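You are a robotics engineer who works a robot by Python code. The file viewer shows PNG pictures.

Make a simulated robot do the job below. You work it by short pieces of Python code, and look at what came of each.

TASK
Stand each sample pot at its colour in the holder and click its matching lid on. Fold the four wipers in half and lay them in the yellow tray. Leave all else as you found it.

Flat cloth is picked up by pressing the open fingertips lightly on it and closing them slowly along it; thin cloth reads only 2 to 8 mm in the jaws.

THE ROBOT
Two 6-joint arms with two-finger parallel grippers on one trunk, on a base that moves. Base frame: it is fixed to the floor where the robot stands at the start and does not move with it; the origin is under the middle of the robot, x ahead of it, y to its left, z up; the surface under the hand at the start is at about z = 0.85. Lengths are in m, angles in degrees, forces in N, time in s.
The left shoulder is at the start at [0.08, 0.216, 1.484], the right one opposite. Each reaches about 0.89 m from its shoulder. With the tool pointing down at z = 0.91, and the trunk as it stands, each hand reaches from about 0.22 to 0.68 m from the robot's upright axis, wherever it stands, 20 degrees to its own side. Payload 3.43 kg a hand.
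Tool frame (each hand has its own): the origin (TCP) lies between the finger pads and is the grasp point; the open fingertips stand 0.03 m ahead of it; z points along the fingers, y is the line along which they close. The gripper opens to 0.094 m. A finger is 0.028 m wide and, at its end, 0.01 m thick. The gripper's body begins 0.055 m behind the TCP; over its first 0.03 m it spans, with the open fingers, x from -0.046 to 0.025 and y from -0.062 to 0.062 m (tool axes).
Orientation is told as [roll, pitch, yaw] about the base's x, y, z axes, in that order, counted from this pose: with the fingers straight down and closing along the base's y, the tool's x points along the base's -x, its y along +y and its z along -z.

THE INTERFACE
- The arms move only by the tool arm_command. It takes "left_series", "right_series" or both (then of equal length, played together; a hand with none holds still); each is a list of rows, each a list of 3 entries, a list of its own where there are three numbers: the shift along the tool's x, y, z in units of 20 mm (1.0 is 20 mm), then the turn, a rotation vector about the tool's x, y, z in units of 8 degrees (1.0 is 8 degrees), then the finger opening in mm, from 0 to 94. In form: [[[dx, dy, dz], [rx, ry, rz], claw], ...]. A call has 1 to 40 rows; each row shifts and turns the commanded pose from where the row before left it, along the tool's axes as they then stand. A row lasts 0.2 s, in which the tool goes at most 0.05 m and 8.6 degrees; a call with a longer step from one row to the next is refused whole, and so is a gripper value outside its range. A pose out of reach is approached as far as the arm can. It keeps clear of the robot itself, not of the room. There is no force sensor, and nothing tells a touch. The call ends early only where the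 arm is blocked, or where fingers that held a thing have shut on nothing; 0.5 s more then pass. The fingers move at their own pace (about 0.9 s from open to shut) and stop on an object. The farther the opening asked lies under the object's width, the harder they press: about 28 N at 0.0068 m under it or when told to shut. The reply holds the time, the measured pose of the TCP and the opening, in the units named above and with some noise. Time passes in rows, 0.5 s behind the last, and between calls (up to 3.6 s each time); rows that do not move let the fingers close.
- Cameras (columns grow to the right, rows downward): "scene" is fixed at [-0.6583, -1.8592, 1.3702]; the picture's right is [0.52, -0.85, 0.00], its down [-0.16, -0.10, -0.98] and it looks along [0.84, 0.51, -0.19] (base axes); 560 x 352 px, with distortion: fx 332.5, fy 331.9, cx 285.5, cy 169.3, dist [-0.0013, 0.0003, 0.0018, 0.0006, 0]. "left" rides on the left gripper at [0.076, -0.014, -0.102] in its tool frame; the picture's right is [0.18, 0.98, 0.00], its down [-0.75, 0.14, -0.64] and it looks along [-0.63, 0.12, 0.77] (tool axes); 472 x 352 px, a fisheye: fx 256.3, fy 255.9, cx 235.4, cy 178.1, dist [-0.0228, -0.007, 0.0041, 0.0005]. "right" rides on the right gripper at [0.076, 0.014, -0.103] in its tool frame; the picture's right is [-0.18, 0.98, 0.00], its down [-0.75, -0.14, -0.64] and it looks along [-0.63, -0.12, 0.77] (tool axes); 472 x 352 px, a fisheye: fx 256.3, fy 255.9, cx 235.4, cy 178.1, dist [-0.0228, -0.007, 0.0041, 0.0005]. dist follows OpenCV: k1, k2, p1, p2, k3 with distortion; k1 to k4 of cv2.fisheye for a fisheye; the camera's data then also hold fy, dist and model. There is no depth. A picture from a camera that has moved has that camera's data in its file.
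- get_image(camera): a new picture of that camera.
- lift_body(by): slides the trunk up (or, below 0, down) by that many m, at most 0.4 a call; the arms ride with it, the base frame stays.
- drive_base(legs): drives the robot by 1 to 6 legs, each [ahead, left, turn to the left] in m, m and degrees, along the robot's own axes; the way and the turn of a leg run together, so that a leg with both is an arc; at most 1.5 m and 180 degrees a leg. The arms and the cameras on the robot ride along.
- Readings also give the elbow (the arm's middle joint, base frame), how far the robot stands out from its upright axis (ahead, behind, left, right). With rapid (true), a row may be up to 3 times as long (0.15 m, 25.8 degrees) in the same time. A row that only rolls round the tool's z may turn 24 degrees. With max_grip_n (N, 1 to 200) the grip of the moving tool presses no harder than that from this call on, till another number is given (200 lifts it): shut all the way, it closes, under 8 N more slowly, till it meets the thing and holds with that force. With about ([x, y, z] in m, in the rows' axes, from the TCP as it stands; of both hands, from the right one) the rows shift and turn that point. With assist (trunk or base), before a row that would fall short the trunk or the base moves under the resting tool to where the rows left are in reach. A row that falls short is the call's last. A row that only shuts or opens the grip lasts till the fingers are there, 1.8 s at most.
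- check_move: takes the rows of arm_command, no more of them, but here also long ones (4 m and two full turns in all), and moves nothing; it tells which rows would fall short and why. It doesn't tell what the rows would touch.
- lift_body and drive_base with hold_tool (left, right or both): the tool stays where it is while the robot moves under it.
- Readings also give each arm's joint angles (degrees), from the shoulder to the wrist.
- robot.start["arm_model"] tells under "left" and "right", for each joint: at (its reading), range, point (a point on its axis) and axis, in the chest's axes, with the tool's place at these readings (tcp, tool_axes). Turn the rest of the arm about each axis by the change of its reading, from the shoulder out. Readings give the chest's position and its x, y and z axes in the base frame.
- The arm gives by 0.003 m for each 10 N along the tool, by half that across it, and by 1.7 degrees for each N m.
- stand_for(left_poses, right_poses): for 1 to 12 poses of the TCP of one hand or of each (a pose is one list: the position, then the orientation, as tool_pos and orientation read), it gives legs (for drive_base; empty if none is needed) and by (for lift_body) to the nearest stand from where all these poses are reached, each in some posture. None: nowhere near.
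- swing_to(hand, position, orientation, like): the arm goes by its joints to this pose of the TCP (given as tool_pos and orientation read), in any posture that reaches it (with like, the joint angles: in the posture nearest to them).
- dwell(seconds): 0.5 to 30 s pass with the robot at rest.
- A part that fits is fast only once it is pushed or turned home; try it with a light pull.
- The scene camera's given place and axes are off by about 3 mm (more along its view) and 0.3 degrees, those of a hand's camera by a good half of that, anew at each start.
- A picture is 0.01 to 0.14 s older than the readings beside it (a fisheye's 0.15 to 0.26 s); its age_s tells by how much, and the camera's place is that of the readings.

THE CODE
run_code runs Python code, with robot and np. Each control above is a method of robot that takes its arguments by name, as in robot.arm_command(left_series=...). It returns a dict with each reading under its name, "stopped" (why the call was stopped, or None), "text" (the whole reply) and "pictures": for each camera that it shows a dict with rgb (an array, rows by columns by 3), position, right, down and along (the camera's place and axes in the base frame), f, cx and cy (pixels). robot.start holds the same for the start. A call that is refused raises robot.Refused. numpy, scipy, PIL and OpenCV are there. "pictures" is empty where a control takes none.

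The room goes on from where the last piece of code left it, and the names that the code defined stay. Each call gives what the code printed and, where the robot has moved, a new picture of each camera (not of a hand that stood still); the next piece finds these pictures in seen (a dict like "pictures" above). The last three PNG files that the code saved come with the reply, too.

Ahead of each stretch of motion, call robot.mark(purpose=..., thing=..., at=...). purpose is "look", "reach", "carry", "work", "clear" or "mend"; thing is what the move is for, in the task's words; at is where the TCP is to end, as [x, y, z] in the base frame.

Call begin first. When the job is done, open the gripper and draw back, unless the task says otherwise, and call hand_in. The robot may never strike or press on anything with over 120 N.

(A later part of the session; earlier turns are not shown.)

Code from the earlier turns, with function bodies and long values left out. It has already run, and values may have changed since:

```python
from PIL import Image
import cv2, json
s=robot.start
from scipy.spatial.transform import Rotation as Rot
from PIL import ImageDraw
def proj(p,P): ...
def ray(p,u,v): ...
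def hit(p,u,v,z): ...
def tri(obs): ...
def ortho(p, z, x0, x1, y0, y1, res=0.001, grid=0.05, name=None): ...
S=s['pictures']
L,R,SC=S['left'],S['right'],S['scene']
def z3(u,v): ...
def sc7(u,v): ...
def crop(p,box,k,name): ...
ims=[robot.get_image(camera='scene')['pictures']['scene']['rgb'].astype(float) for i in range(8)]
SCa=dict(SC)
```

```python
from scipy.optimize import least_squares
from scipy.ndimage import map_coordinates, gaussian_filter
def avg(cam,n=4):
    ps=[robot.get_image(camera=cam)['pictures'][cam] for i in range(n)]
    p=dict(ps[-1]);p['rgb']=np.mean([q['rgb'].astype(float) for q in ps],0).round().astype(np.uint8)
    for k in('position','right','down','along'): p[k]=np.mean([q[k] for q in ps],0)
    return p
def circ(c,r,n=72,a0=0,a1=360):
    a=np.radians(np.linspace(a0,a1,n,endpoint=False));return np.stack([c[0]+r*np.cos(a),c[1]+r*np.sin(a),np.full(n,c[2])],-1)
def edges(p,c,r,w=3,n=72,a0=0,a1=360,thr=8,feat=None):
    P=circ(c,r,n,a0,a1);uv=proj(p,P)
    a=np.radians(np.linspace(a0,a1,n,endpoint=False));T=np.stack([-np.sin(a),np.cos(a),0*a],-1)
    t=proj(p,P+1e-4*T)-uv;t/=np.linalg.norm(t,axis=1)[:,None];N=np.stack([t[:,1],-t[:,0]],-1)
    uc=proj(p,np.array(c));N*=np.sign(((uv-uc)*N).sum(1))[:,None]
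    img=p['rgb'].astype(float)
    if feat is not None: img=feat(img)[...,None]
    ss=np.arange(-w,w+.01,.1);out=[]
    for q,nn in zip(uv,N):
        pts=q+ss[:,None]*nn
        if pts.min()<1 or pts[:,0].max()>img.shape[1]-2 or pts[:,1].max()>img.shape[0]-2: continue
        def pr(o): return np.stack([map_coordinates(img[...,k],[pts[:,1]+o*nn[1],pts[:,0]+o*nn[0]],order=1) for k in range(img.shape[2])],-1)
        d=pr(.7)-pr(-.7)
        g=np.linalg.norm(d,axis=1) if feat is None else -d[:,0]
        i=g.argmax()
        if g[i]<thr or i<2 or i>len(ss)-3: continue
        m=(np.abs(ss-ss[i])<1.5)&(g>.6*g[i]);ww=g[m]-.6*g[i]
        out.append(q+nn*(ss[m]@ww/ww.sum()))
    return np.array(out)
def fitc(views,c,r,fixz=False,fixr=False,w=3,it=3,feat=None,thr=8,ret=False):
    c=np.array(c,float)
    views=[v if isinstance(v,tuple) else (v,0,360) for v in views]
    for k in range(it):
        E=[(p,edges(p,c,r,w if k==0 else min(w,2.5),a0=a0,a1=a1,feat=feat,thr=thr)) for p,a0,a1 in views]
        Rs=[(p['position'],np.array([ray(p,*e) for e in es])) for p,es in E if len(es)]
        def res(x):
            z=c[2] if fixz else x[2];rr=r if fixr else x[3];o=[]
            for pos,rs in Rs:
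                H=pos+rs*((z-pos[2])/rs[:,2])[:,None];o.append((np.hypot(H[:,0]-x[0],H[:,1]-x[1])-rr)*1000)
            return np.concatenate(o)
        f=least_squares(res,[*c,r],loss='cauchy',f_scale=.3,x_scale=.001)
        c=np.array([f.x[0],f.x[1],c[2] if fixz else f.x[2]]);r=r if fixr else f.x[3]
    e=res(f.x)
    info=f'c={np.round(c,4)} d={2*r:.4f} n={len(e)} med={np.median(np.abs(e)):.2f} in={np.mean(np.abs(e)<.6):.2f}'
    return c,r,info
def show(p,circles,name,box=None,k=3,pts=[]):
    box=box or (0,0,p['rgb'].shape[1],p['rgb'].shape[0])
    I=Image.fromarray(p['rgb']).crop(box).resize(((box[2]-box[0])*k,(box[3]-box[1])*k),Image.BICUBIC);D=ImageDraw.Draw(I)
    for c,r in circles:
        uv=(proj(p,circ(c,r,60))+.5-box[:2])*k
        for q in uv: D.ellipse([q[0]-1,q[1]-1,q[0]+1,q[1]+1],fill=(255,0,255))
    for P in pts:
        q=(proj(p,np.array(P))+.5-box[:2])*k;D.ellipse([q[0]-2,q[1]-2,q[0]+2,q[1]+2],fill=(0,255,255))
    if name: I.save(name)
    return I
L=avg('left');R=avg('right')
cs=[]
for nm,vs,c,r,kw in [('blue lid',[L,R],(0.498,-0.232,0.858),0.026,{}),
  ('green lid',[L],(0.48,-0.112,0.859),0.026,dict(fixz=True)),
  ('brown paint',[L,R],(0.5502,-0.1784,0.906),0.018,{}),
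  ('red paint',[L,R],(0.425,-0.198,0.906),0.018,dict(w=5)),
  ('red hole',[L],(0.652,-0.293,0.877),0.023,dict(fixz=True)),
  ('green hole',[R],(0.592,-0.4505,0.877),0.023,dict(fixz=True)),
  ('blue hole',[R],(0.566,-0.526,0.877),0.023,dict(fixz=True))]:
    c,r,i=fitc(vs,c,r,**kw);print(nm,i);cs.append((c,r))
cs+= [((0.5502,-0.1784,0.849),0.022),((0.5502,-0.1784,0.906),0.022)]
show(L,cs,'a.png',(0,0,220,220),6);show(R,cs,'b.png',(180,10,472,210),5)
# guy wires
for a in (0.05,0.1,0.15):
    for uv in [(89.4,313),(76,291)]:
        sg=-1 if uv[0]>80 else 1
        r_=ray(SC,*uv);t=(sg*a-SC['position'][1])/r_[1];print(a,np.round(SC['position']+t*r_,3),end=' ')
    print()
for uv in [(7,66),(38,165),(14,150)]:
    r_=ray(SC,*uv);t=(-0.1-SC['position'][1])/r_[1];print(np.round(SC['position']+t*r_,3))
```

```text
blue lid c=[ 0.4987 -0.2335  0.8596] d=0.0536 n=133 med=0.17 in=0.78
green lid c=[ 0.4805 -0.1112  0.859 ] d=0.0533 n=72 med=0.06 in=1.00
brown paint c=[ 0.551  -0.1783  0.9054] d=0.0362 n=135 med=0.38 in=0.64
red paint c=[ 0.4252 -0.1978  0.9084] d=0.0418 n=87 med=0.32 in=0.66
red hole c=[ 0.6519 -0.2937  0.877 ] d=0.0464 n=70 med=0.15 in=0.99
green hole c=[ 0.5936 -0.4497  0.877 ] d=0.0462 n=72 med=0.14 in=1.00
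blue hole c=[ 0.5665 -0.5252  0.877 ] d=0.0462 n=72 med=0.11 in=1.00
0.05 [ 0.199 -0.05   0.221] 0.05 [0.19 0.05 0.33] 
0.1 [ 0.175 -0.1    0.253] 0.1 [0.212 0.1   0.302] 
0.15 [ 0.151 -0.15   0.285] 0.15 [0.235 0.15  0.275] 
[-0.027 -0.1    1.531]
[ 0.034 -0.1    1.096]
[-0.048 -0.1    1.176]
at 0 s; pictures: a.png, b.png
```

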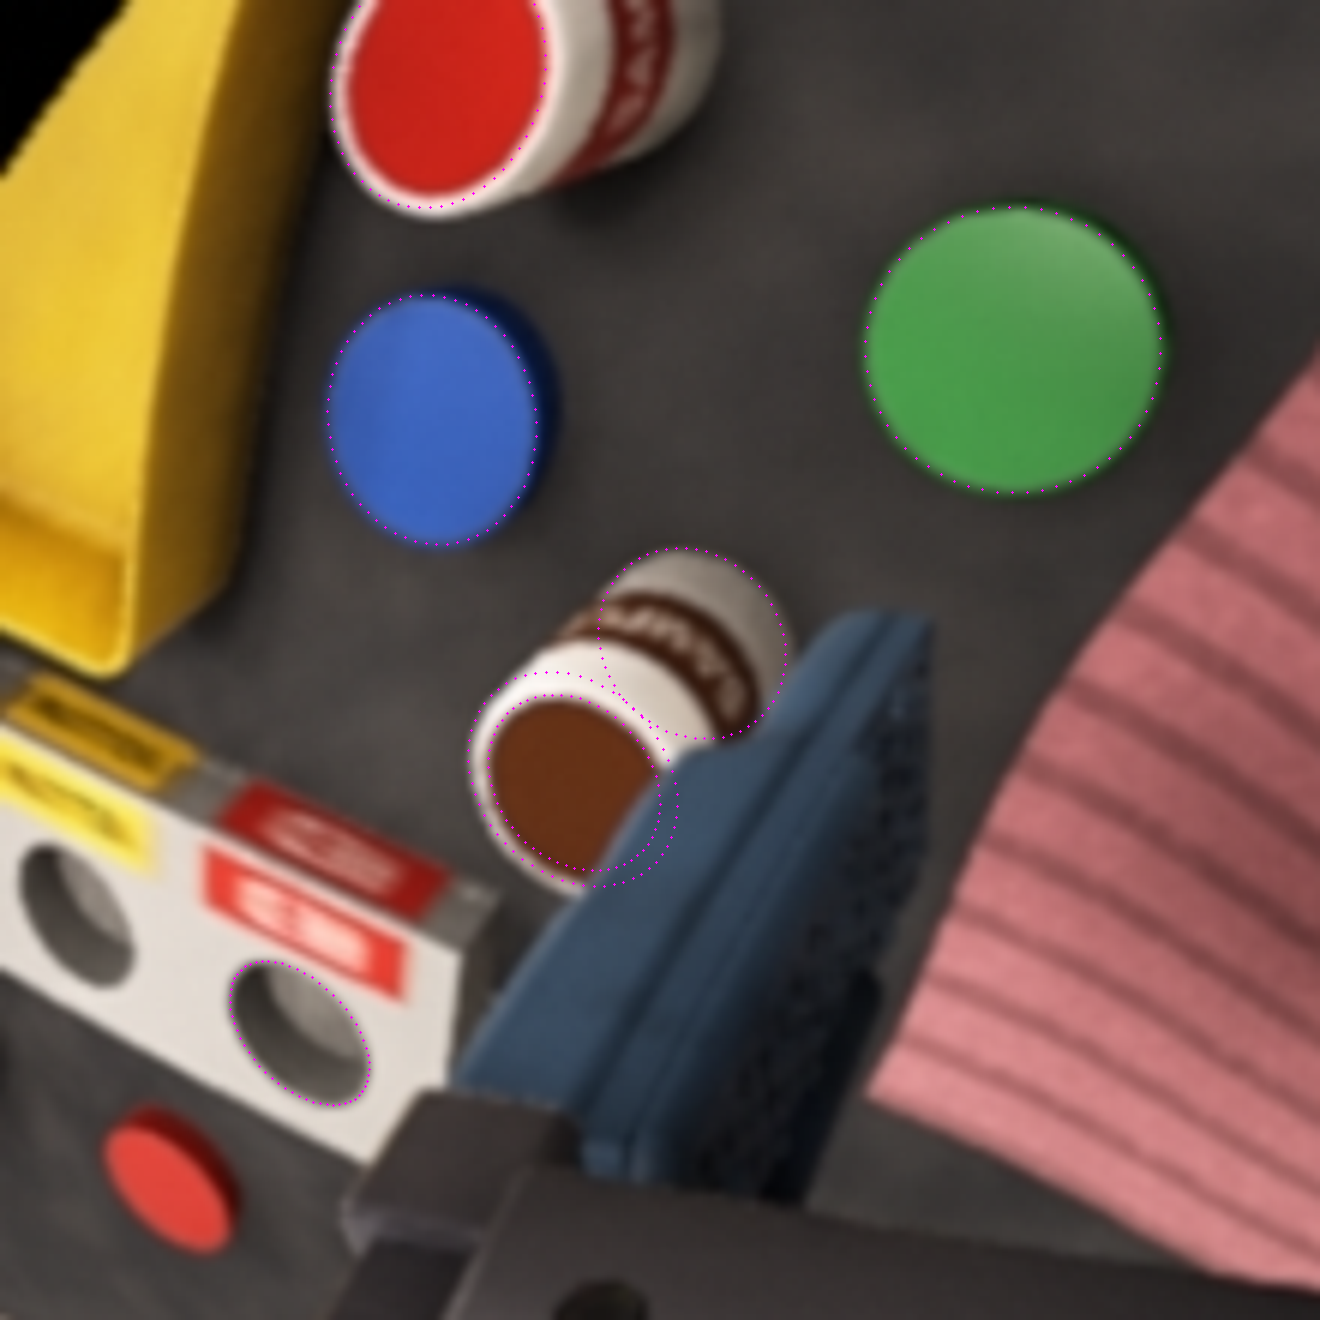

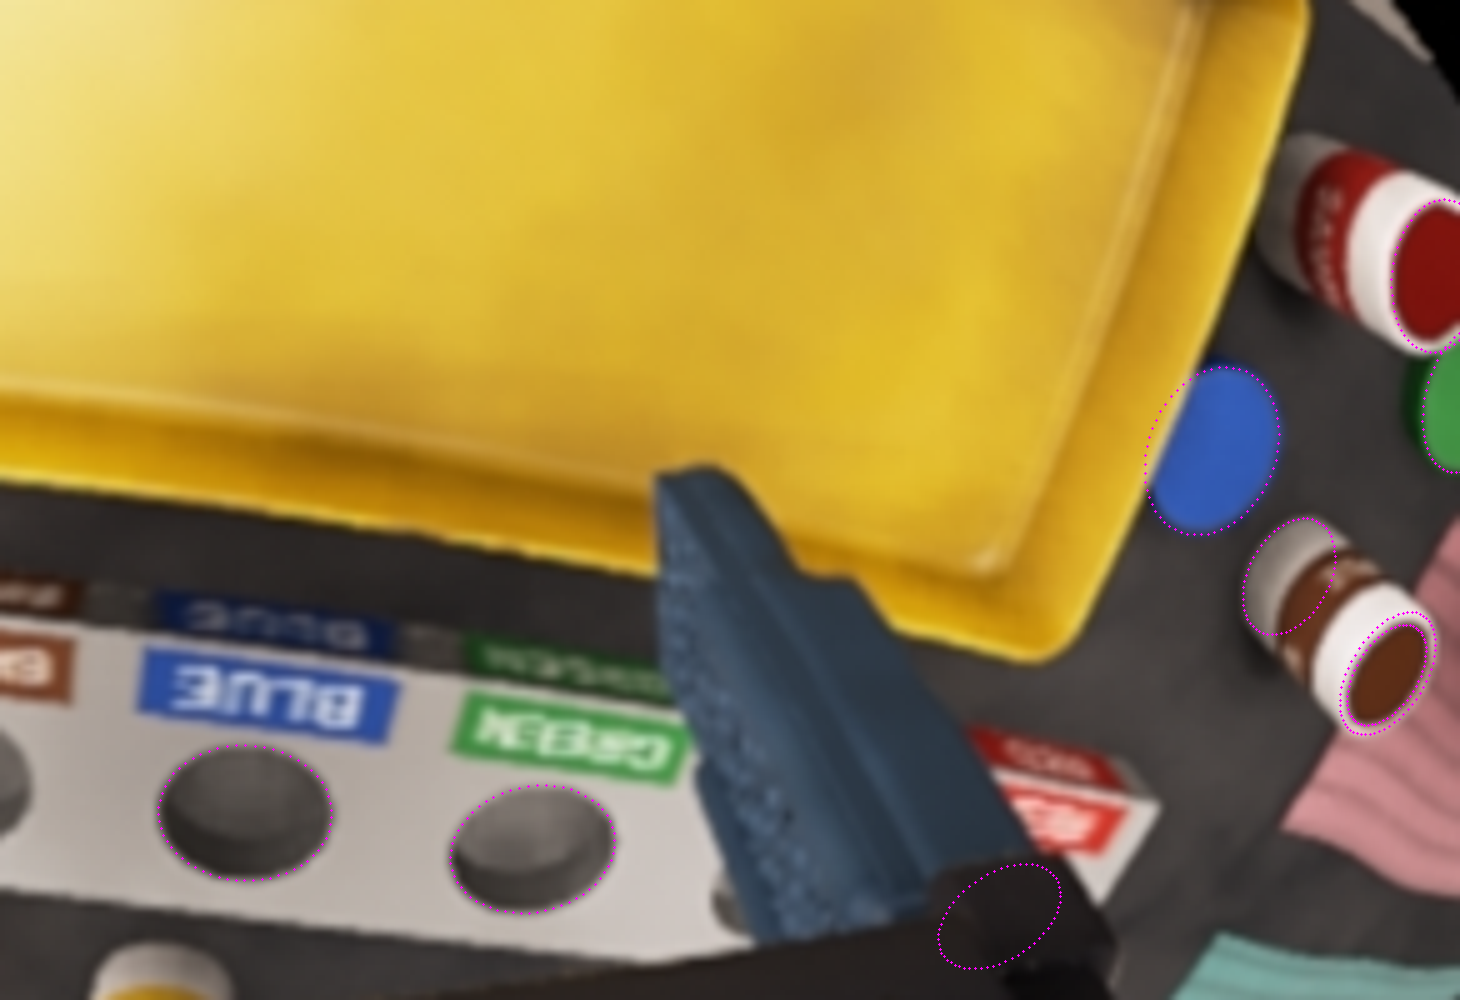

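```python
AM=s['arm_model']
def fk(h,q):
    m=AM[h];Rm=np.eye(3);t=np.zeros(3);pts=[]
    for i in range(7):
        pt=np.array(m['point'][i]);pts.append(Rm@pt+t)
        if i==2: continue
        ax=np.array(m['axis'][i]);ax=ax/np.linalg.norm(ax)
        Ri=Rot.from_rotvec(ax*np.radians(q[i]-m['at'][i])).as_matrix()
        t=Rm@(pt-Ri@pt)+t;Rm=Rm@Ri
    return Rm@np.array(m['tcp'])+t,Rm@np.array(m['tool_axes']).T,pts
for zs in (1.508,1.484,1.46,1.44,1.42,1.40,1.36):
    out=[]
    Q2,Q4=np.meshgrid(np.arange(-66,124,.25),np.arange(2,147,.25))
    m=AM['left'];P=np.array(m['point'])
    l1=np.linalg.norm(P[3]-P[1]);l2=np.linalg.norm(P[5]-P[3])
    a1=np.degrees(np.arctan2(np.hypot(*(P[3]-P[1])[:2]),-(P[3]-P[1])[2]))-m['at'][1]
    a2=np.degrees(np.arctan2(np.hypot(*(P[5]-P[3])[:2]),-(P[5]-P[3])[2]))-m['at'][1]-m['at'][3]
    r=l1*np.sin(np.radians(Q2+a1))+l2*np.sin(np.radians(Q2+Q4+a2));z=zs-l1*np.cos(np.radians(Q2+a1))-l2*np.cos(np.radians(Q2+Q4+a2))-0.205
    ok=(Q2+Q4<=114)&(Q4>8)&(r>0.1)
    for zt in (0.881,0.916,0.96,0.99,1.03):
        mm=ok&(np.abs(z-zt)<.001);rr=np.sort(r[mm])
        if len(rr)==0: out.append('none');continue
        gaps=np.where(np.diff(rr)>.01)[0]
        out.append(f'{zt}:[{rr[0]:.2f}'+''.join(f'-{rr[g]:.2f}|{rr[g+1]:.2f}' for g in gaps)+f'-{rr[-1]:.3f}]')
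    print(zs,*out)
print(l1,l2,a1,a2)
# table heading from the holder and edge
print(np.degrees(np.arctan2(0.6519-0.5665,-0.2937+0.5252)))
for uv in [(745,0),(1000,190),(1200,375),(1385,578)]: print(hit(L,*z3(*uv),0.849))
for uv in [(281,10),(283,250),(322,520)]: print(hit(R,*z3(*uv),0.849))
print('tray',[np.round(hit(R,*z3(*uv),0.895),3) for uv in [(314,280),(335,301),(1165,425),(1186,412),(1325,50),(1315,8),(312,5)]])
print('tray floor',[np.round(hit(R,*z3(*uv),0.853),3) for uv in [(362,255),(1143,375),(1262,10)]])
print([np.round(hit(SC,u/5-.4,150+v/5-.4,z),3) for (u,v,z) in [(724,378,.849),(1310,250,.849),(472,149,.849),(903,92,.849),(570,694,0),(1287,922,0),(927,582,0)]])
```

```text
1.508 0.881:[0.10-0.539] 0.916:[0.10-0.565] 0.96:[0.10-0.592] 0.99:[0.10-0.609] 1.03:[0.10-0.628]
1.484 0.881:[0.10-0.557] 0.916:[0.10-0.580] 0.96:[0.10-0.605] 0.99:[0.10-0.620] 1.03:[0.10-0.19|0.42-0.637]
1.46 0.881:[0.10-0.573] 0.916:[0.10-0.595] 0.96:[0.10-0.617] 0.99:[0.10-0.26|0.35-0.631] 1.03:[0.48-0.646]
1.44 0.881:[0.10-0.586] 0.916:[0.10-0.605] 0.96:[0.10-0.627] 0.99:[0.11-0.18|0.43-0.639] 1.03:[0.51-0.653]
1.42 0.881:[0.10-0.597] 0.916:[0.10-0.616] 0.96:[0.10-0.21|0.40-0.635] 0.99:[0.48-0.646] 1.03:[0.54-0.659]
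1.4 0.881:[0.10-0.608] 0.916:[0.10-0.625] 0.96:[0.13-0.15|0.46-0.643] 0.99:[0.51-0.653] 1.03:[0.56-0.664]
1.36 0.881:[0.10-0.627] 0.916:[0.12-0.16|0.45-0.641] 0.96:[0.52-0.656] 0.99:[0.56-0.664] 1.03:[0.59-0.673]
0.3643380984744801 0.3196553769295927 5.846602192938224 -6.6229950340540995
20.248941477861063
[ 0.40672787 -0.04130888  0.849     ]
[0.45148846 0.06424384 0.849     ]
[0.49892209 0.19277584 0.849     ]
[0.58499772 0.46582658 0.849     ]
[ 0.30537739 -0.63707161  0.849     ]
[ 0.40704539 -0.67407311  0.849     ]
[ 0.55163716 -0.7246786   0.849     ]
tray [array([ 0.415, -0.635,  0.895]), array([ 0.426, -0.63 ,  0.895]), array([ 0.538, -0.311,  0.895]), array([ 0.533, -0.301,  0.895]), array([ 0.37 , -0.242,  0.895]), array([ 0.354, -0.247,  0.895]), array([ 0.317, -0.6  ,  0.895])]
tray floor [array([ 0.421, -0.635,  0.853]), array([ 0.538, -0.301,  0.853]), array([ 0.359, -0.242,  0.853])]
[array([ 0.201, -0.612,  0.849]), array([ 0.792, -0.821,  0.849]), array([0.593, 0.487, 0.849]), array([1.202, 0.298, 0.849]), array([0.626, 0.448, 0.   ]), array([ 0.779, -0.781,  0.   ]), array([1.155, 0.259, 0.   ])]
at 0 s; pictures: none, as the robot has not moved
```

```python
TH=-19.6
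RT=Rot.from_euler('z',TH,degrees=True).as_matrix()
def W(u,v,z=0.): return RT@np.array([u,v,z])
def U(P): return RT.T@np.asarray(P,float)
last=s
def leg_to(u,v,hd):
    x,y,h=last['robot x, y, heading'];T=W(u,v);d=T[:2]-[x,y];dth=np.radians(hd+TH-h)
    a=np.radians(h)+dth/2;Rm=np.array([[np.cos(a),np.sin(a)],[-np.sin(a),np.cos(a)]])
    k=1 if abs(dth)<1e-6 else (dth/2)/np.sin(dth/2)
    b=Rm@d*k
    return [float(b[0]),float(b[1]),float(np.degrees(dth))]
lg=leg_to(0.245,-0.08,0);print(lg)
robot.mark(purpose='reach',thing='sample pots',at=[float(x) for x in W(0.68,-0.57,1.04)])
last=robot.drive_base(legs=[lg]);print(last['text'])
print(U([*last['robot x, y, heading'][:2],0]))
```

```text
[0.22522879036385393, -0.12067556018323014, -19.400000000000002]
time: 2.9
left_tool_pos: [0.6453, -0.3552, 1.0181]
left_orientation: [0.0, 0.0, -19.7]
left_opening: 0.0941
left_joint angles: [-31.9, 21.4, 0.0, 86.5, 0.0, -107.9, 31.9]
left_elbow: [0.451, -0.11, 1.161]
right_tool_pos: [0.4436, -0.7631, 1.0408]
right_orientation: [0.0, 0.0, -19.8]
right_opening: 0.0941
right_joint angles: [37.6, 17.4, 0.0, 96.6, 0.0, -114.1, -37.6]
right_elbow: [0.28, -0.507, 1.15]
trunk travel left (down, up): [-0.816, 0.024]
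robot x, y, heading: [0.2016, -0.1549, -19.8]
stands out: [0.54, 0.38, 0.36, 0.55]
chest position: [0.1984, -0.1547, 1.4843]
chest axes: [[0.9415, -0.3371, 0.0009], [0.3371, 0.9415, -0.0006], [-0.0007, 0.0009, 1.0]]
[ 0.24188023 -0.07829766  0.        ]
at 3 s; pictures: scene, right, left
```

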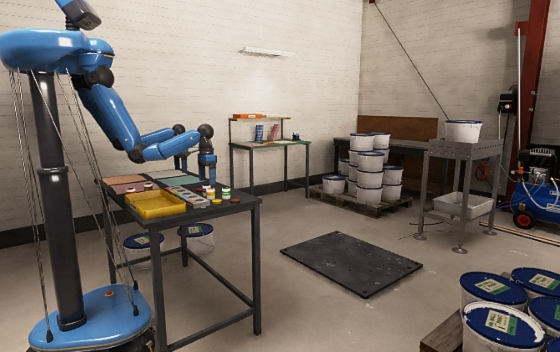

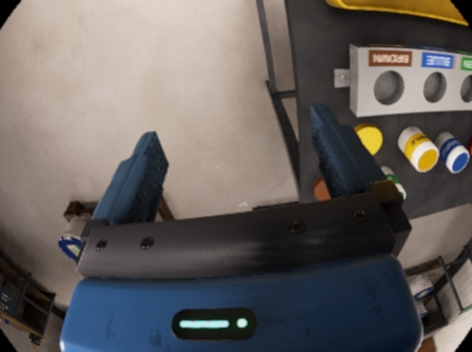

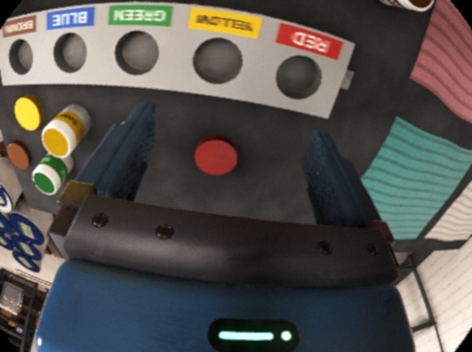

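```python
L0,R0=L,R
L1=avg('left');R1=avg('right')
def tf(p):
    q=dict(p)
    for k in('position','right','down','along'): q[k]=U(p[k])
    return q
L0t,R0t,L1t,R1t,SCt=map(tf,(L0,R0,L1,R1,SCa))
def sat(img): return (img.max(-1)-img.min(-1))
def dark(img): return -img.min(-1)
cs=[];OBJ={}
def m(nm,obs,r,z=None,**kw):
    if len(obs)>1: c=tri(obs)[0]
    else: c=hit(*obs[0],z);kw['fixz']=True
    c,r,i=fitc([o[0] for o in obs],c,r,**kw);print(nm,i);cs.append((c,r));OBJ[nm]=c
m('brown hole',[(L1t,21,56),(R1t,388,87)],0.0232)
m('blue hole',[(L1t,70,53),(R1t,435,87)],0.0232)
m('green hole',[(L1t,137,52)],0.0232,0.876)
m('yellow hole',[(L1t,217,60)],0.0232,0.876)
m('red hole',[(L1t,299,77)],0.0232,0.876)
m('red lid',[(L1t,215,157)],0.0265,0.86)
m('yellow lid',[(L1t,26,113),(R1t,368,139)],0.0265,feat=sat)
m('brown lid',[(L1t,17,156)],0.0265,0.86,feat=sat)
m('yellow pot',[(L1t,56,141),(R1t,428,160)],0.018,feat=dark)
m('green pot',[(L1t,44,182)],0.018,0.906,feat=dark)
m('blue pot',[(R1t,460,163)],0.018,0.906,feat=dark)
print('--- from start')
m('red pot',[(L0t,73,13)],0.018,0.906,feat=dark)
m('brown pot',[(L0t,95,131),(R0t,457,144)],0.018,feat=dark)
m('blue lid',[(L0t,72,69)],0.0265,0.86)
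m('green lid',[(L0t,169,58)],0.0265,0.86)
m('red hole0',[(L0t,49,171)],0.0232,0.876)
m('green hole0',[(R0t,286,179)],0.0232,0.876)
m('blue hole0',[(R0t,229,172)],0.0232,0.876)
show(L1t,cs,'a.png',k=3);show(R1t,cs,'b.png',(272,0,472,220),5)
```

```text
brown hole c=[ 0.712  -0.3873  0.8758] d=0.0475 n=144 med=0.27 in=0.70
blue hole c=[ 0.7116 -0.305   0.8745] d=0.0468 n=144 med=0.22 in=0.76
green hole c=[ 0.7122 -0.2218  0.876 ] d=0.0477 n=72 med=0.10 in=1.00
yellow hole c=[ 0.7123 -0.1395  0.876 ] d=0.0477 n=72 med=0.08 in=1.00
red hole c=[ 0.7124 -0.0575  0.876 ] d=0.0475 n=72 med=0.09 in=1.00
red lid c=[ 0.8381 -0.124   0.86  ] d=0.0535 n=72 med=0.13 in=1.00
yellow lid c=[ 0.8023 -0.4078  0.8613] d=0.0553 n=110 med=0.56 in=0.54
brown lid c=[ 0.8859 -0.463   0.86  ] d=0.0535 n=72 med=0.32 in=0.85
yellow pot c=[ 0.8086 -0.3201  0.9069] d=0.0354 n=130 med=0.50 in=0.53
green pot c=[ 0.8865 -0.3661  0.906 ] d=0.0370 n=72 med=0.23 in=0.88
blue pot c=[ 0.8254 -0.2358  0.906 ] d=0.0354 n=72 med=0.33 in=0.78
--- from start
red pot c=[ 0.467  -0.0434  0.906 ] d=0.0387 n=49 med=0.06 in=1.00
brown pot c=[0.5789 0.017  0.9054] d=0.0361 n=127 med=0.30 in=0.69
blue lid c=[ 0.5481 -0.0524  0.86  ] d=0.0535 n=72 med=0.11 in=1.00
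green lid c=[0.4896 0.0565 0.86  ] d=0.0531 n=72 med=0.06 in=1.00
red hole0 c=[ 0.7139 -0.0586  0.876 ] d=0.0466 n=70 med=0.15 in=1.00
green hole0 c=[ 0.7108 -0.2242  0.876 ] d=0.0464 n=72 med=0.14 in=1.00
blue hole0 c=[ 0.7107 -0.3047  0.876 ] d=0.0463 n=72 med=0.11 in=1.00
at 3 s; pictures: a.png, b.png
```

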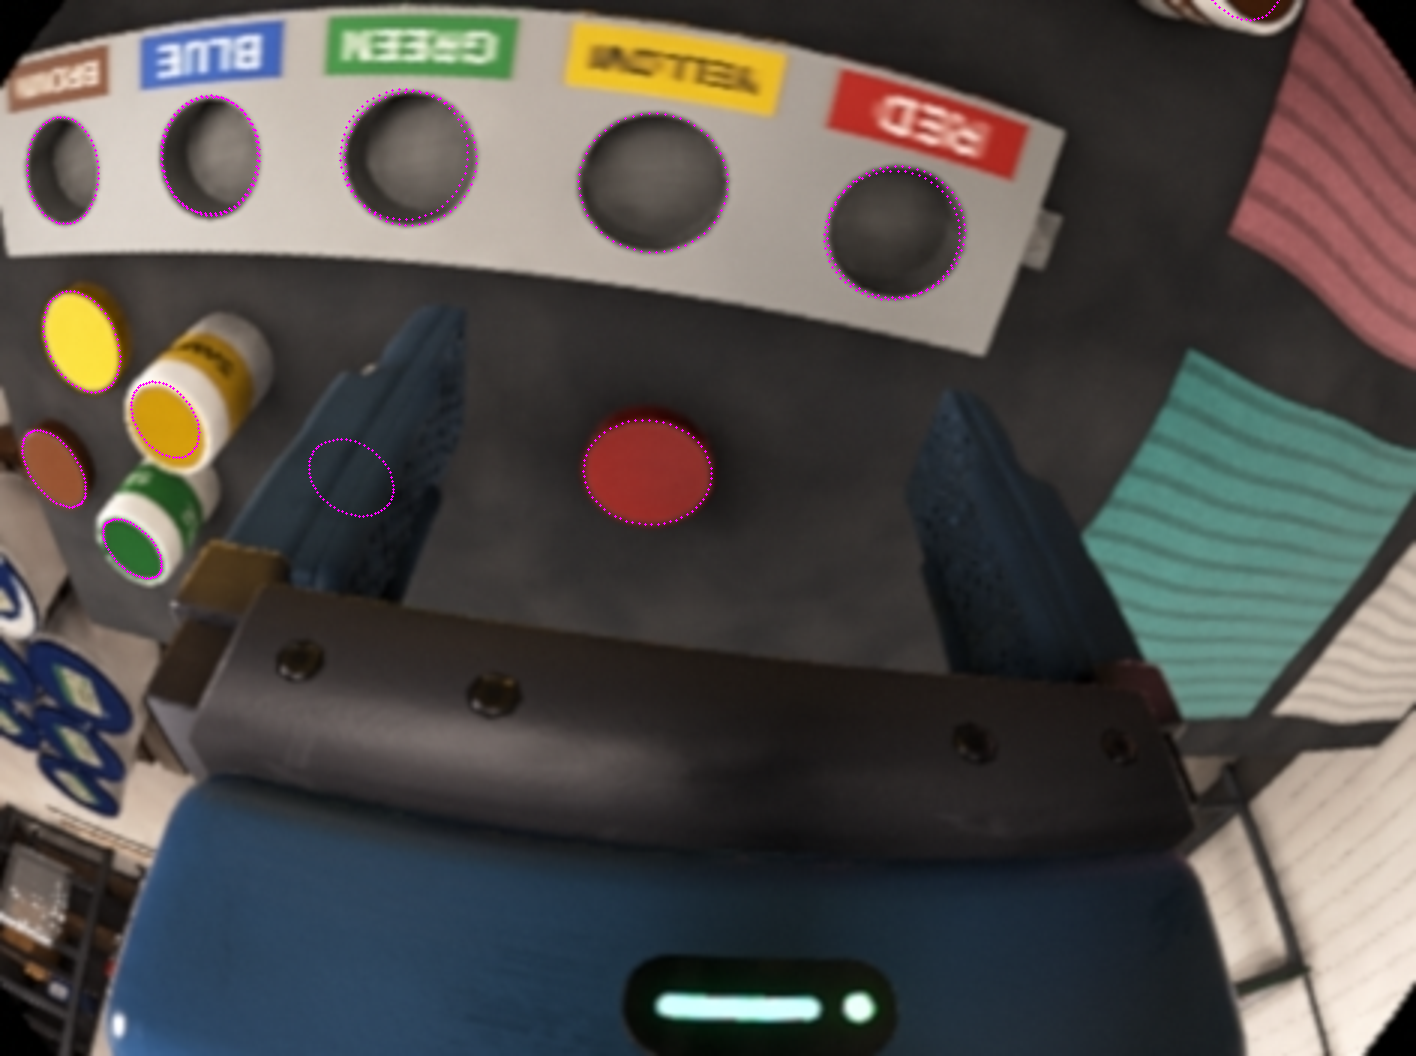

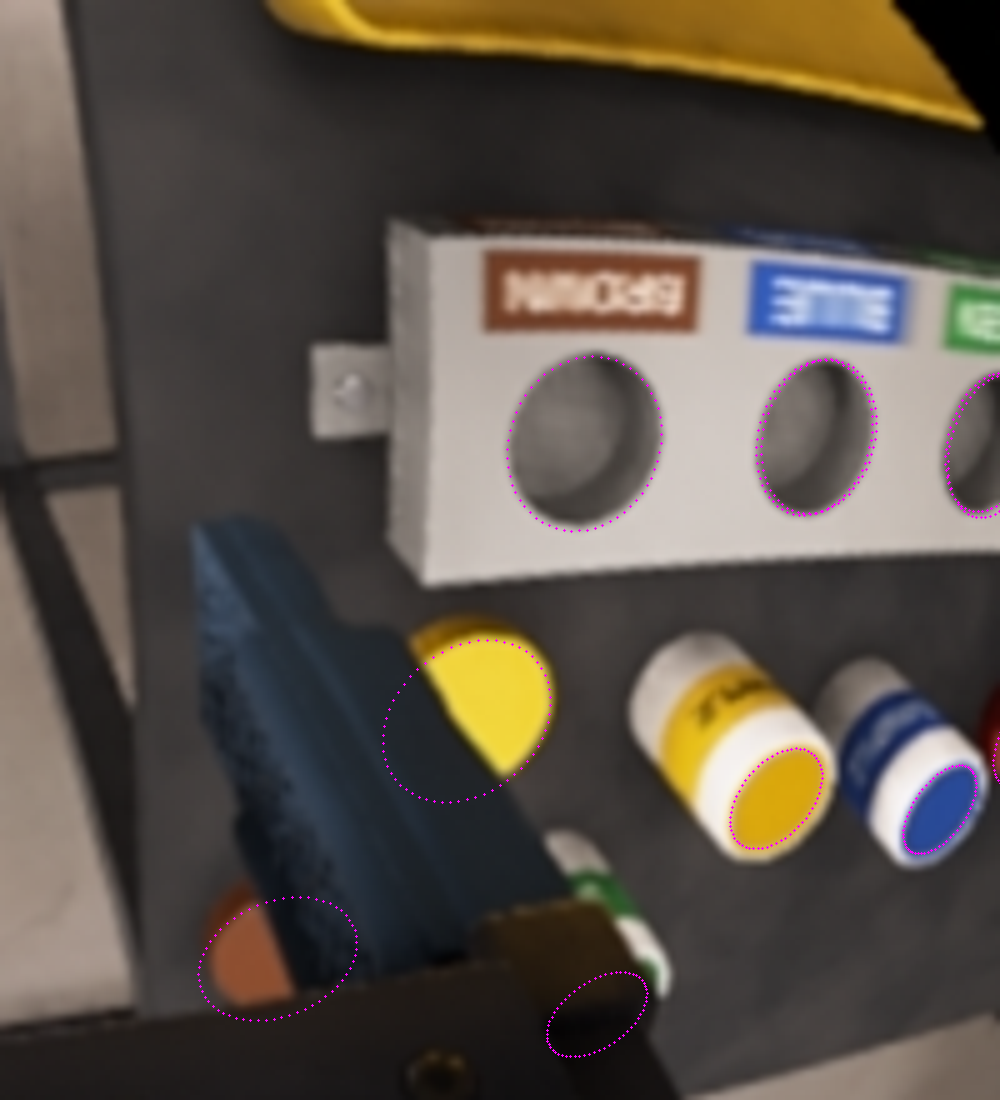

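```python
R00=np.diag([-1.,1,-1])
def ori(yaw=0,pitch=0,roll=0): return Rot.from_euler('xyz',[roll,pitch,yaw],degrees=True).as_matrix()@R00
def meas(h,r=None):
    r=r or last
    return U(r[h+'_tool_pos']),RT.T@Rot.from_euler('xyz',r[h+'_orientation'],degrees=True).as_matrix()@R00,r[h+'_opening']*1000
CMD={}
def sync(h=None):
    for k in ([h] if h else ['left','right']):
        p,Rm,o=meas(k);CMD[k]=[p,Rm,CMD[k][2] if k in CMD else 94.]
sync()
def dense(h,wps,blend):
    # wps: (pos, R or None, opening or None)
    P=[np.array(CMD[h][0])];Rs=[CMD[h][1]];O=[CMD[h][2]]
    for w in wps:
        P.append(np.array(w[0],float));Rs.append(w[1] if len(w)>1 and w[1] is not None else Rs[-1]);O.append(w[2] if len(w)>2 and w[2] is not None else O[-1])
    n=len(P);ts=np.linspace(0,n-1,(n-1)*100+1);out=[]
    ln=[np.linalg.norm(P[i+1]-P[i]) for i in range(n-1)]
    def lin(t):
        i=min(int(t),n-2);f=t-i;return P[i]*(1-f)+P[i+1]*f
    rv=[Rot.from_matrix(Rs[i].T@Rs[i+1]).as_rotvec() for i in range(n-1)]
    for t in ts:
        p=lin(t)
        for j in range(1,n-1):
            if ln[j-1]<1e-6 or ln[j]<1e-6: continue
            b=min(blend,ln[j-1]*(.9 if j==1 else .5),ln[j]*(.9 if j==n-2 else .5));t0=j-b/ln[j-1];t1=j+b/ln[j]
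            if t0<t<t1:
                f=.5*(t-t0)/(j-t0) if t<j else .5+.5*(t-j)/(t1-j)
                p=(1-f)**2*lin(t0)+2*f*(1-f)*P[j]+f*f*lin(t1)
        i=min(int(t),n-2);f=t-i
        out.append((p,Rs[i]@Rot.from_rotvec(rv[i]*f).as_matrix(),O[i]*(1-f)+O[i+1]*f))
    return out
def timing(D,v,acc):
    dp=np.array([np.linalg.norm(D[i+1][0]-D[i][0]) for i in range(len(D)-1)])
    da=np.array([np.degrees(Rot.from_matrix(D[i][1].T@D[i+1][1]).magnitude()) for i in range(len(D)-1)])
    ds=np.maximum(np.maximum(dp,da/40*v),1e-7);S_=np.r_[0,np.cumsum(ds)];sm=(S_[1:]+S_[:-1])/2
    vv=np.minimum(v,np.sqrt(2*acc*np.minimum(sm,S_[-1]-sm)))
    return np.r_[0,np.cumsum(ds/vv)]
def sample(D,T,n):
    out=[]
    for t in np.linspace(0,T[-1],n+1)[1:]:
        x=np.interp(t,T,np.arange(len(T)));i=min(int(x),len(T)-2);f=x-i
        out.append((D[i][0]*(1-f)+D[i+1][0]*f,D[i][1]@Rot.from_rotvec(Rot.from_matrix(D[i][1].T@D[i+1][1]).as_rotvec()*f).as_matrix(),D[i][2]*(1-f)+D[i+1][2]*f))
    return out
def torows(h,poses):
    p,Rm,_=CMD[h];rows=[]
    for q,Rn,o in poses:
        rows.append([[float(x) for x in Rm.T@(q-p)/.02],[float(x) for x in np.degrees(Rot.from_matrix(Rm.T@Rn).as_rotvec())/8],float(np.clip(o,0,94))]);p,Rm=q,Rn
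    return rows
def report(hs):
    for h in hs:
        p,Rm,o=meas(h);e=Rot.from_matrix(Rm@R00.T).as_euler('xyz',degrees=True)
        print(f'{h}: p={np.round(p,4)} err_mm={np.round((p-CMD[h][0])*1000,1)} rpy={np.round(e,1)} open={o:.1f}','chest z',last['chest position'][2],'t',last['time'])
    if last['stopped']: print('STOPPED',last['stopped'])
def play(ps,check=False,quiet=False,**kw):
    global last
    args={h+'_series':torows(h,ps[h]) for h in ps}
    if check:
        r=robot.check_move(**args);print(len(list(args.values())[0]),'rows:',r['text']);return r
    last=robot.arm_command(**args,**kw)
    for h in ps: CMD[h]=list(ps[h][-1])
    if not quiet or last['stopped']: report(list(ps))
    if last['stopped']:
        print(last['text'])
        for h in ps: sync(h)
        raise RuntimeError('stopped')
    return last
def plan(left=None,right=None,v=.2,acc=.5,blend=.03):
    Ds={h:dense(h,w,blend) for h,w in(('left',left),('right',right)) if w}
    Ts={h:timing(Ds[h],v,acc) for h in Ds};n=max(1,int(np.ceil(max(T[-1] for T in Ts.values())/.2)))
    return {h:sample(Ds[h],Ts[h],n) for h in Ds}
def go(left=None,right=None,v=.2,acc=.5,blend=.03,grip=None,**kw):
    ps=plan(left,right,v,acc,blend)
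    if grip is not None:
        for h in ps: ps[h].append((ps[h][-1][0],ps[h][-1][1],grip))
    return play(ps,**kw)
def mark(purpose,thing,at): robot.mark(purpose=purpose,thing=thing,at=[round(float(x),4) for x in W(*at)])
def at(c,z): return np.array([c[0],c[1],z])
yp=OBJ['yellow pot']
a=dict(left=[((0.66,0.47,1.015),ori(0))],right=[((0.785,-0.35,1.0),ori(0),70),(at(yp,0.96),ori(0),66)],v=.23)
r=go(**a,check=True)
```

```text
15 rows: every row is in reach
at 3 s; pictures: scene
```

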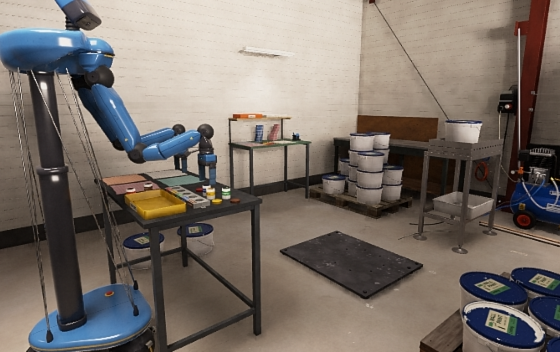

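```python
mark('reach','yellow sample pot',at(yp,0.96))
go(**a)
VIEWS=[]
def look(h='right',n=3):
    p=tf(avg(h,n));p['tool']=meas(h);VIEWS.append((h,p));return p
A1=look();LW=look('left')
c,r,i=fitc([A1],at(yp,0.906),0.018,fixz=True,feat=dark,w=6);print(i)
show(A1,[(c,r),(at(c,0.906),0.022),(at(c,0.849),0.022)],'a.png')
ortho(LW,0.85,0.35,1.1,-0.1,0.75,name='b.png')
```

```text
left: p=[0.6606 0.4693 1.015 ] err_mm=[ 0.6 -0.7  0. ] rpy=[ 0.   0.  -0.1] open=94.1 chest z 1.4843 t 6.4
right: p=[ 0.8098 -0.3207  0.9593] err_mm=[ 1.2 -0.6 -0.7] rpy=[0.1 0.3 0.2] open=65.7 chest z 1.4843 t 6.4
c=[ 0.8122 -0.3187  0.906 ] d=0.0387 n=72 med=0.09 in=1.00
at 6 s; pictures: scene, right, left, a.png, b.png
```

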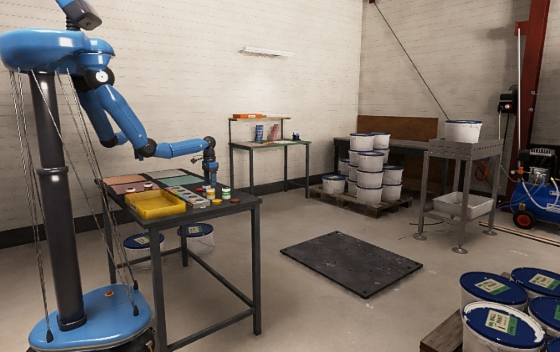

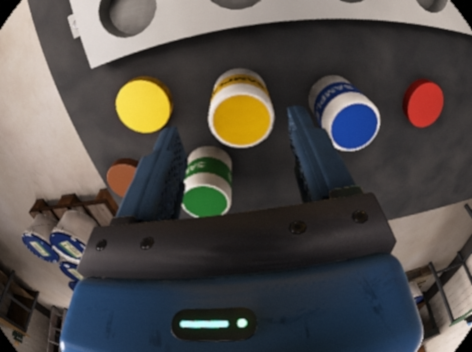

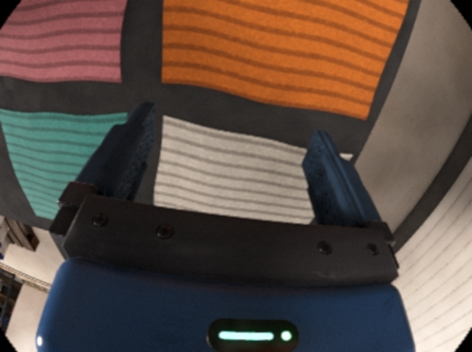

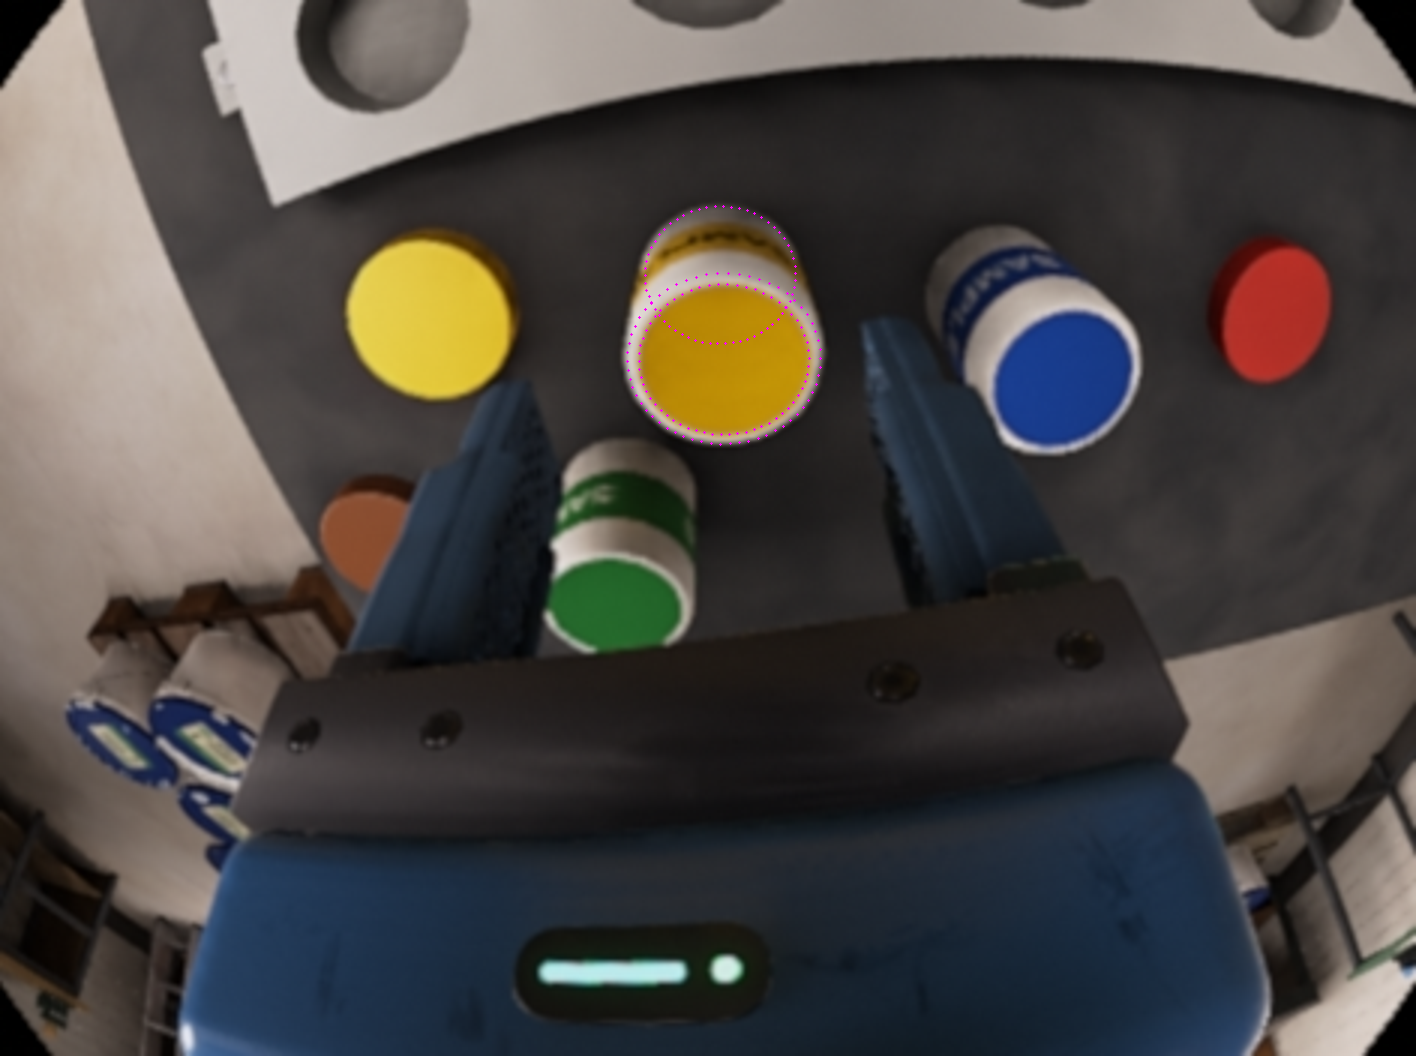

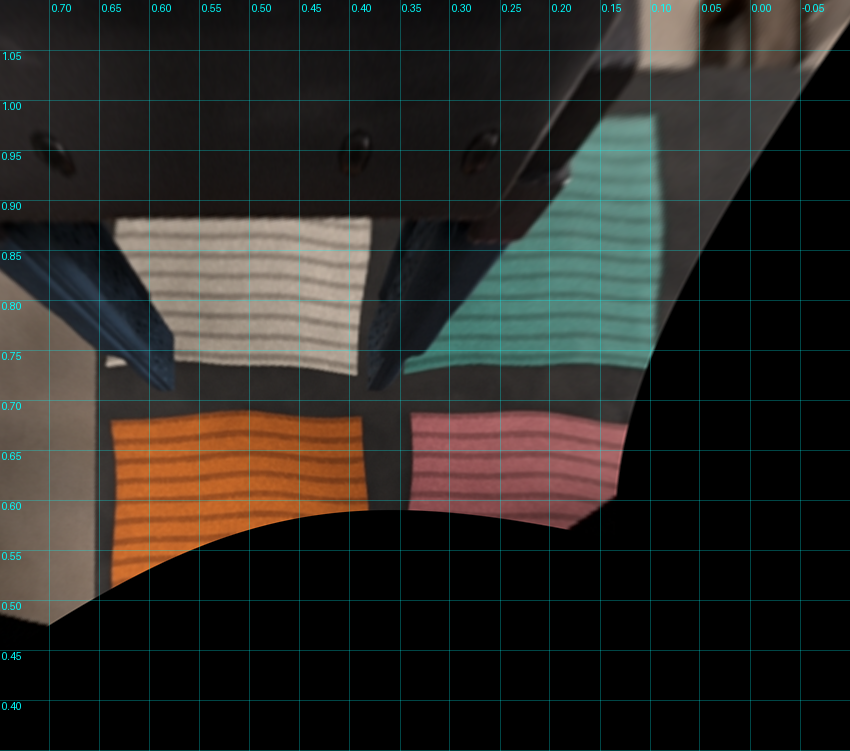

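```python
for i in range(4):
    r=robot.get_image(camera='right');print({k:v for k,v in r.items() if k in('time','right_tool_pos','right_orientation','right_opening')}, r['pictures']['right']['position'],r['pictures']['right']['along'])
def intool(p):
    t,Rm,o=p['tool'];q=dict(p);q['position']=Rm.T@(p['position']-t)
    for k in('right','down','along'): q[k]=Rm.T@p[k]
    return q
At=intool(A1);print({k:np.round(At[k],4) for k in('position','right','down','along')})
def fpts(o):
    pts=[]
    for sy in(-1,1):
        for x in np.linspace(-.014,.014,8): pts.append((x,sy*o/2,.03))
        for y in np.linspace(0,.01,4): pts.append((.014,sy*(o/2+y),.03))
        for z in np.linspace(-.04,.03,15): pts+= [(.014,sy*o/2,z),(-.014,sy*o/2,z)]
    return pts
Ab=dict(At);Ab['rgb']=(255*(At['rgb']/255.)**.6).astype(np.uint8)
show(Ab,[],'a.png',(120,80,360,240),6,pts=fpts(.0657))
Rb=dict(At);Rb['rgb']=(255*(R1['rgb']/255.)**.6).astype(np.uint8)
show(Rb,[],'b.png',(100,80,380,240),5,pts=fpts(.0941))
for nm,c0,r0,ft in[('yellow pot',(0.8122,-0.3187,.906),.019,dark),('blue pot',(0.828,-0.2345,.906),.019,dark),('yellow lid',(0.803,-0.407,.86),.0267,None),('brown hole',(0.712,-0.387,.876),.0235,None)]:
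    print(nm,fitc([A1,R1t],c0,r0,feat=ft,w=4)[2]);print('   ',fitc([A1],c0,r0,feat=ft,w=4,fixz=True)[2]);print('   ',fitc([R1t],c0,r0,feat=ft,w=3,fixz=True)[2])
```

```text
{} [ 0.5878 -0.5365  1.0629] [ 0.5529 -0.3183 -0.7701]
{} [ 0.5878 -0.5365  1.0629] [ 0.5529 -0.3183 -0.7701]
{} [ 0.5878 -0.5365  1.0629] [ 0.5529 -0.3183 -0.7701]
{} [ 0.5878 -0.5365  1.0629] [ 0.5529 -0.3183 -0.7701]
{'position': array([ 0.0766,  0.0129, -0.1032]), 'right': array([-1.832e-01,  9.832e-01,  4.000e-04]), 'down': array([-0.7537, -0.1402, -0.6422]), 'along': array([-0.6313, -0.1179,  0.7666])}
yellow pot c=[ 0.8122 -0.3187  0.9059] d=0.0387 n=144 med=0.19 in=0.58
    c=[ 0.8122 -0.3187  0.906 ] d=0.0387 n=72 med=0.09 in=1.00
    c=[ 0.8092 -0.3191  0.906 ] d=0.0356 n=72 med=0.26 in=0.82
blue pot c=[ 0.8287 -0.2356  0.9059] d=0.0384 n=144 med=0.25 in=0.56
    c=[ 0.8287 -0.2357  0.906 ] d=0.0384 n=72 med=0.08 in=1.00
    c=[ 0.8254 -0.2358  0.906 ] d=0.0354 n=72 med=0.33 in=0.78
yellow lid c=[ 0.8035 -0.4064  0.8587] d=0.0531 n=113 med=0.13 in=0.70
    c=[ 0.8031 -0.4058  0.86  ] d=0.0527 n=72 med=0.07 in=1.00
    c=[ 0.8006 -0.4062  0.86  ] d=0.0536 n=44 med=0.08 in=0.91
brown hole c=[ 0.712  -0.3854  0.8729] d=0.0474 n=93 med=0.11 in=0.86
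    c=[ 0.7147 -0.3851  0.876 ] d=0.0469 n=42 med=0.04 in=1.00
    c=[ 0.7107 -0.3874  0.876 ] d=0.0468 n=72 med=0.09 in=1.00
at 6 s; pictures: a.png, b.png
```

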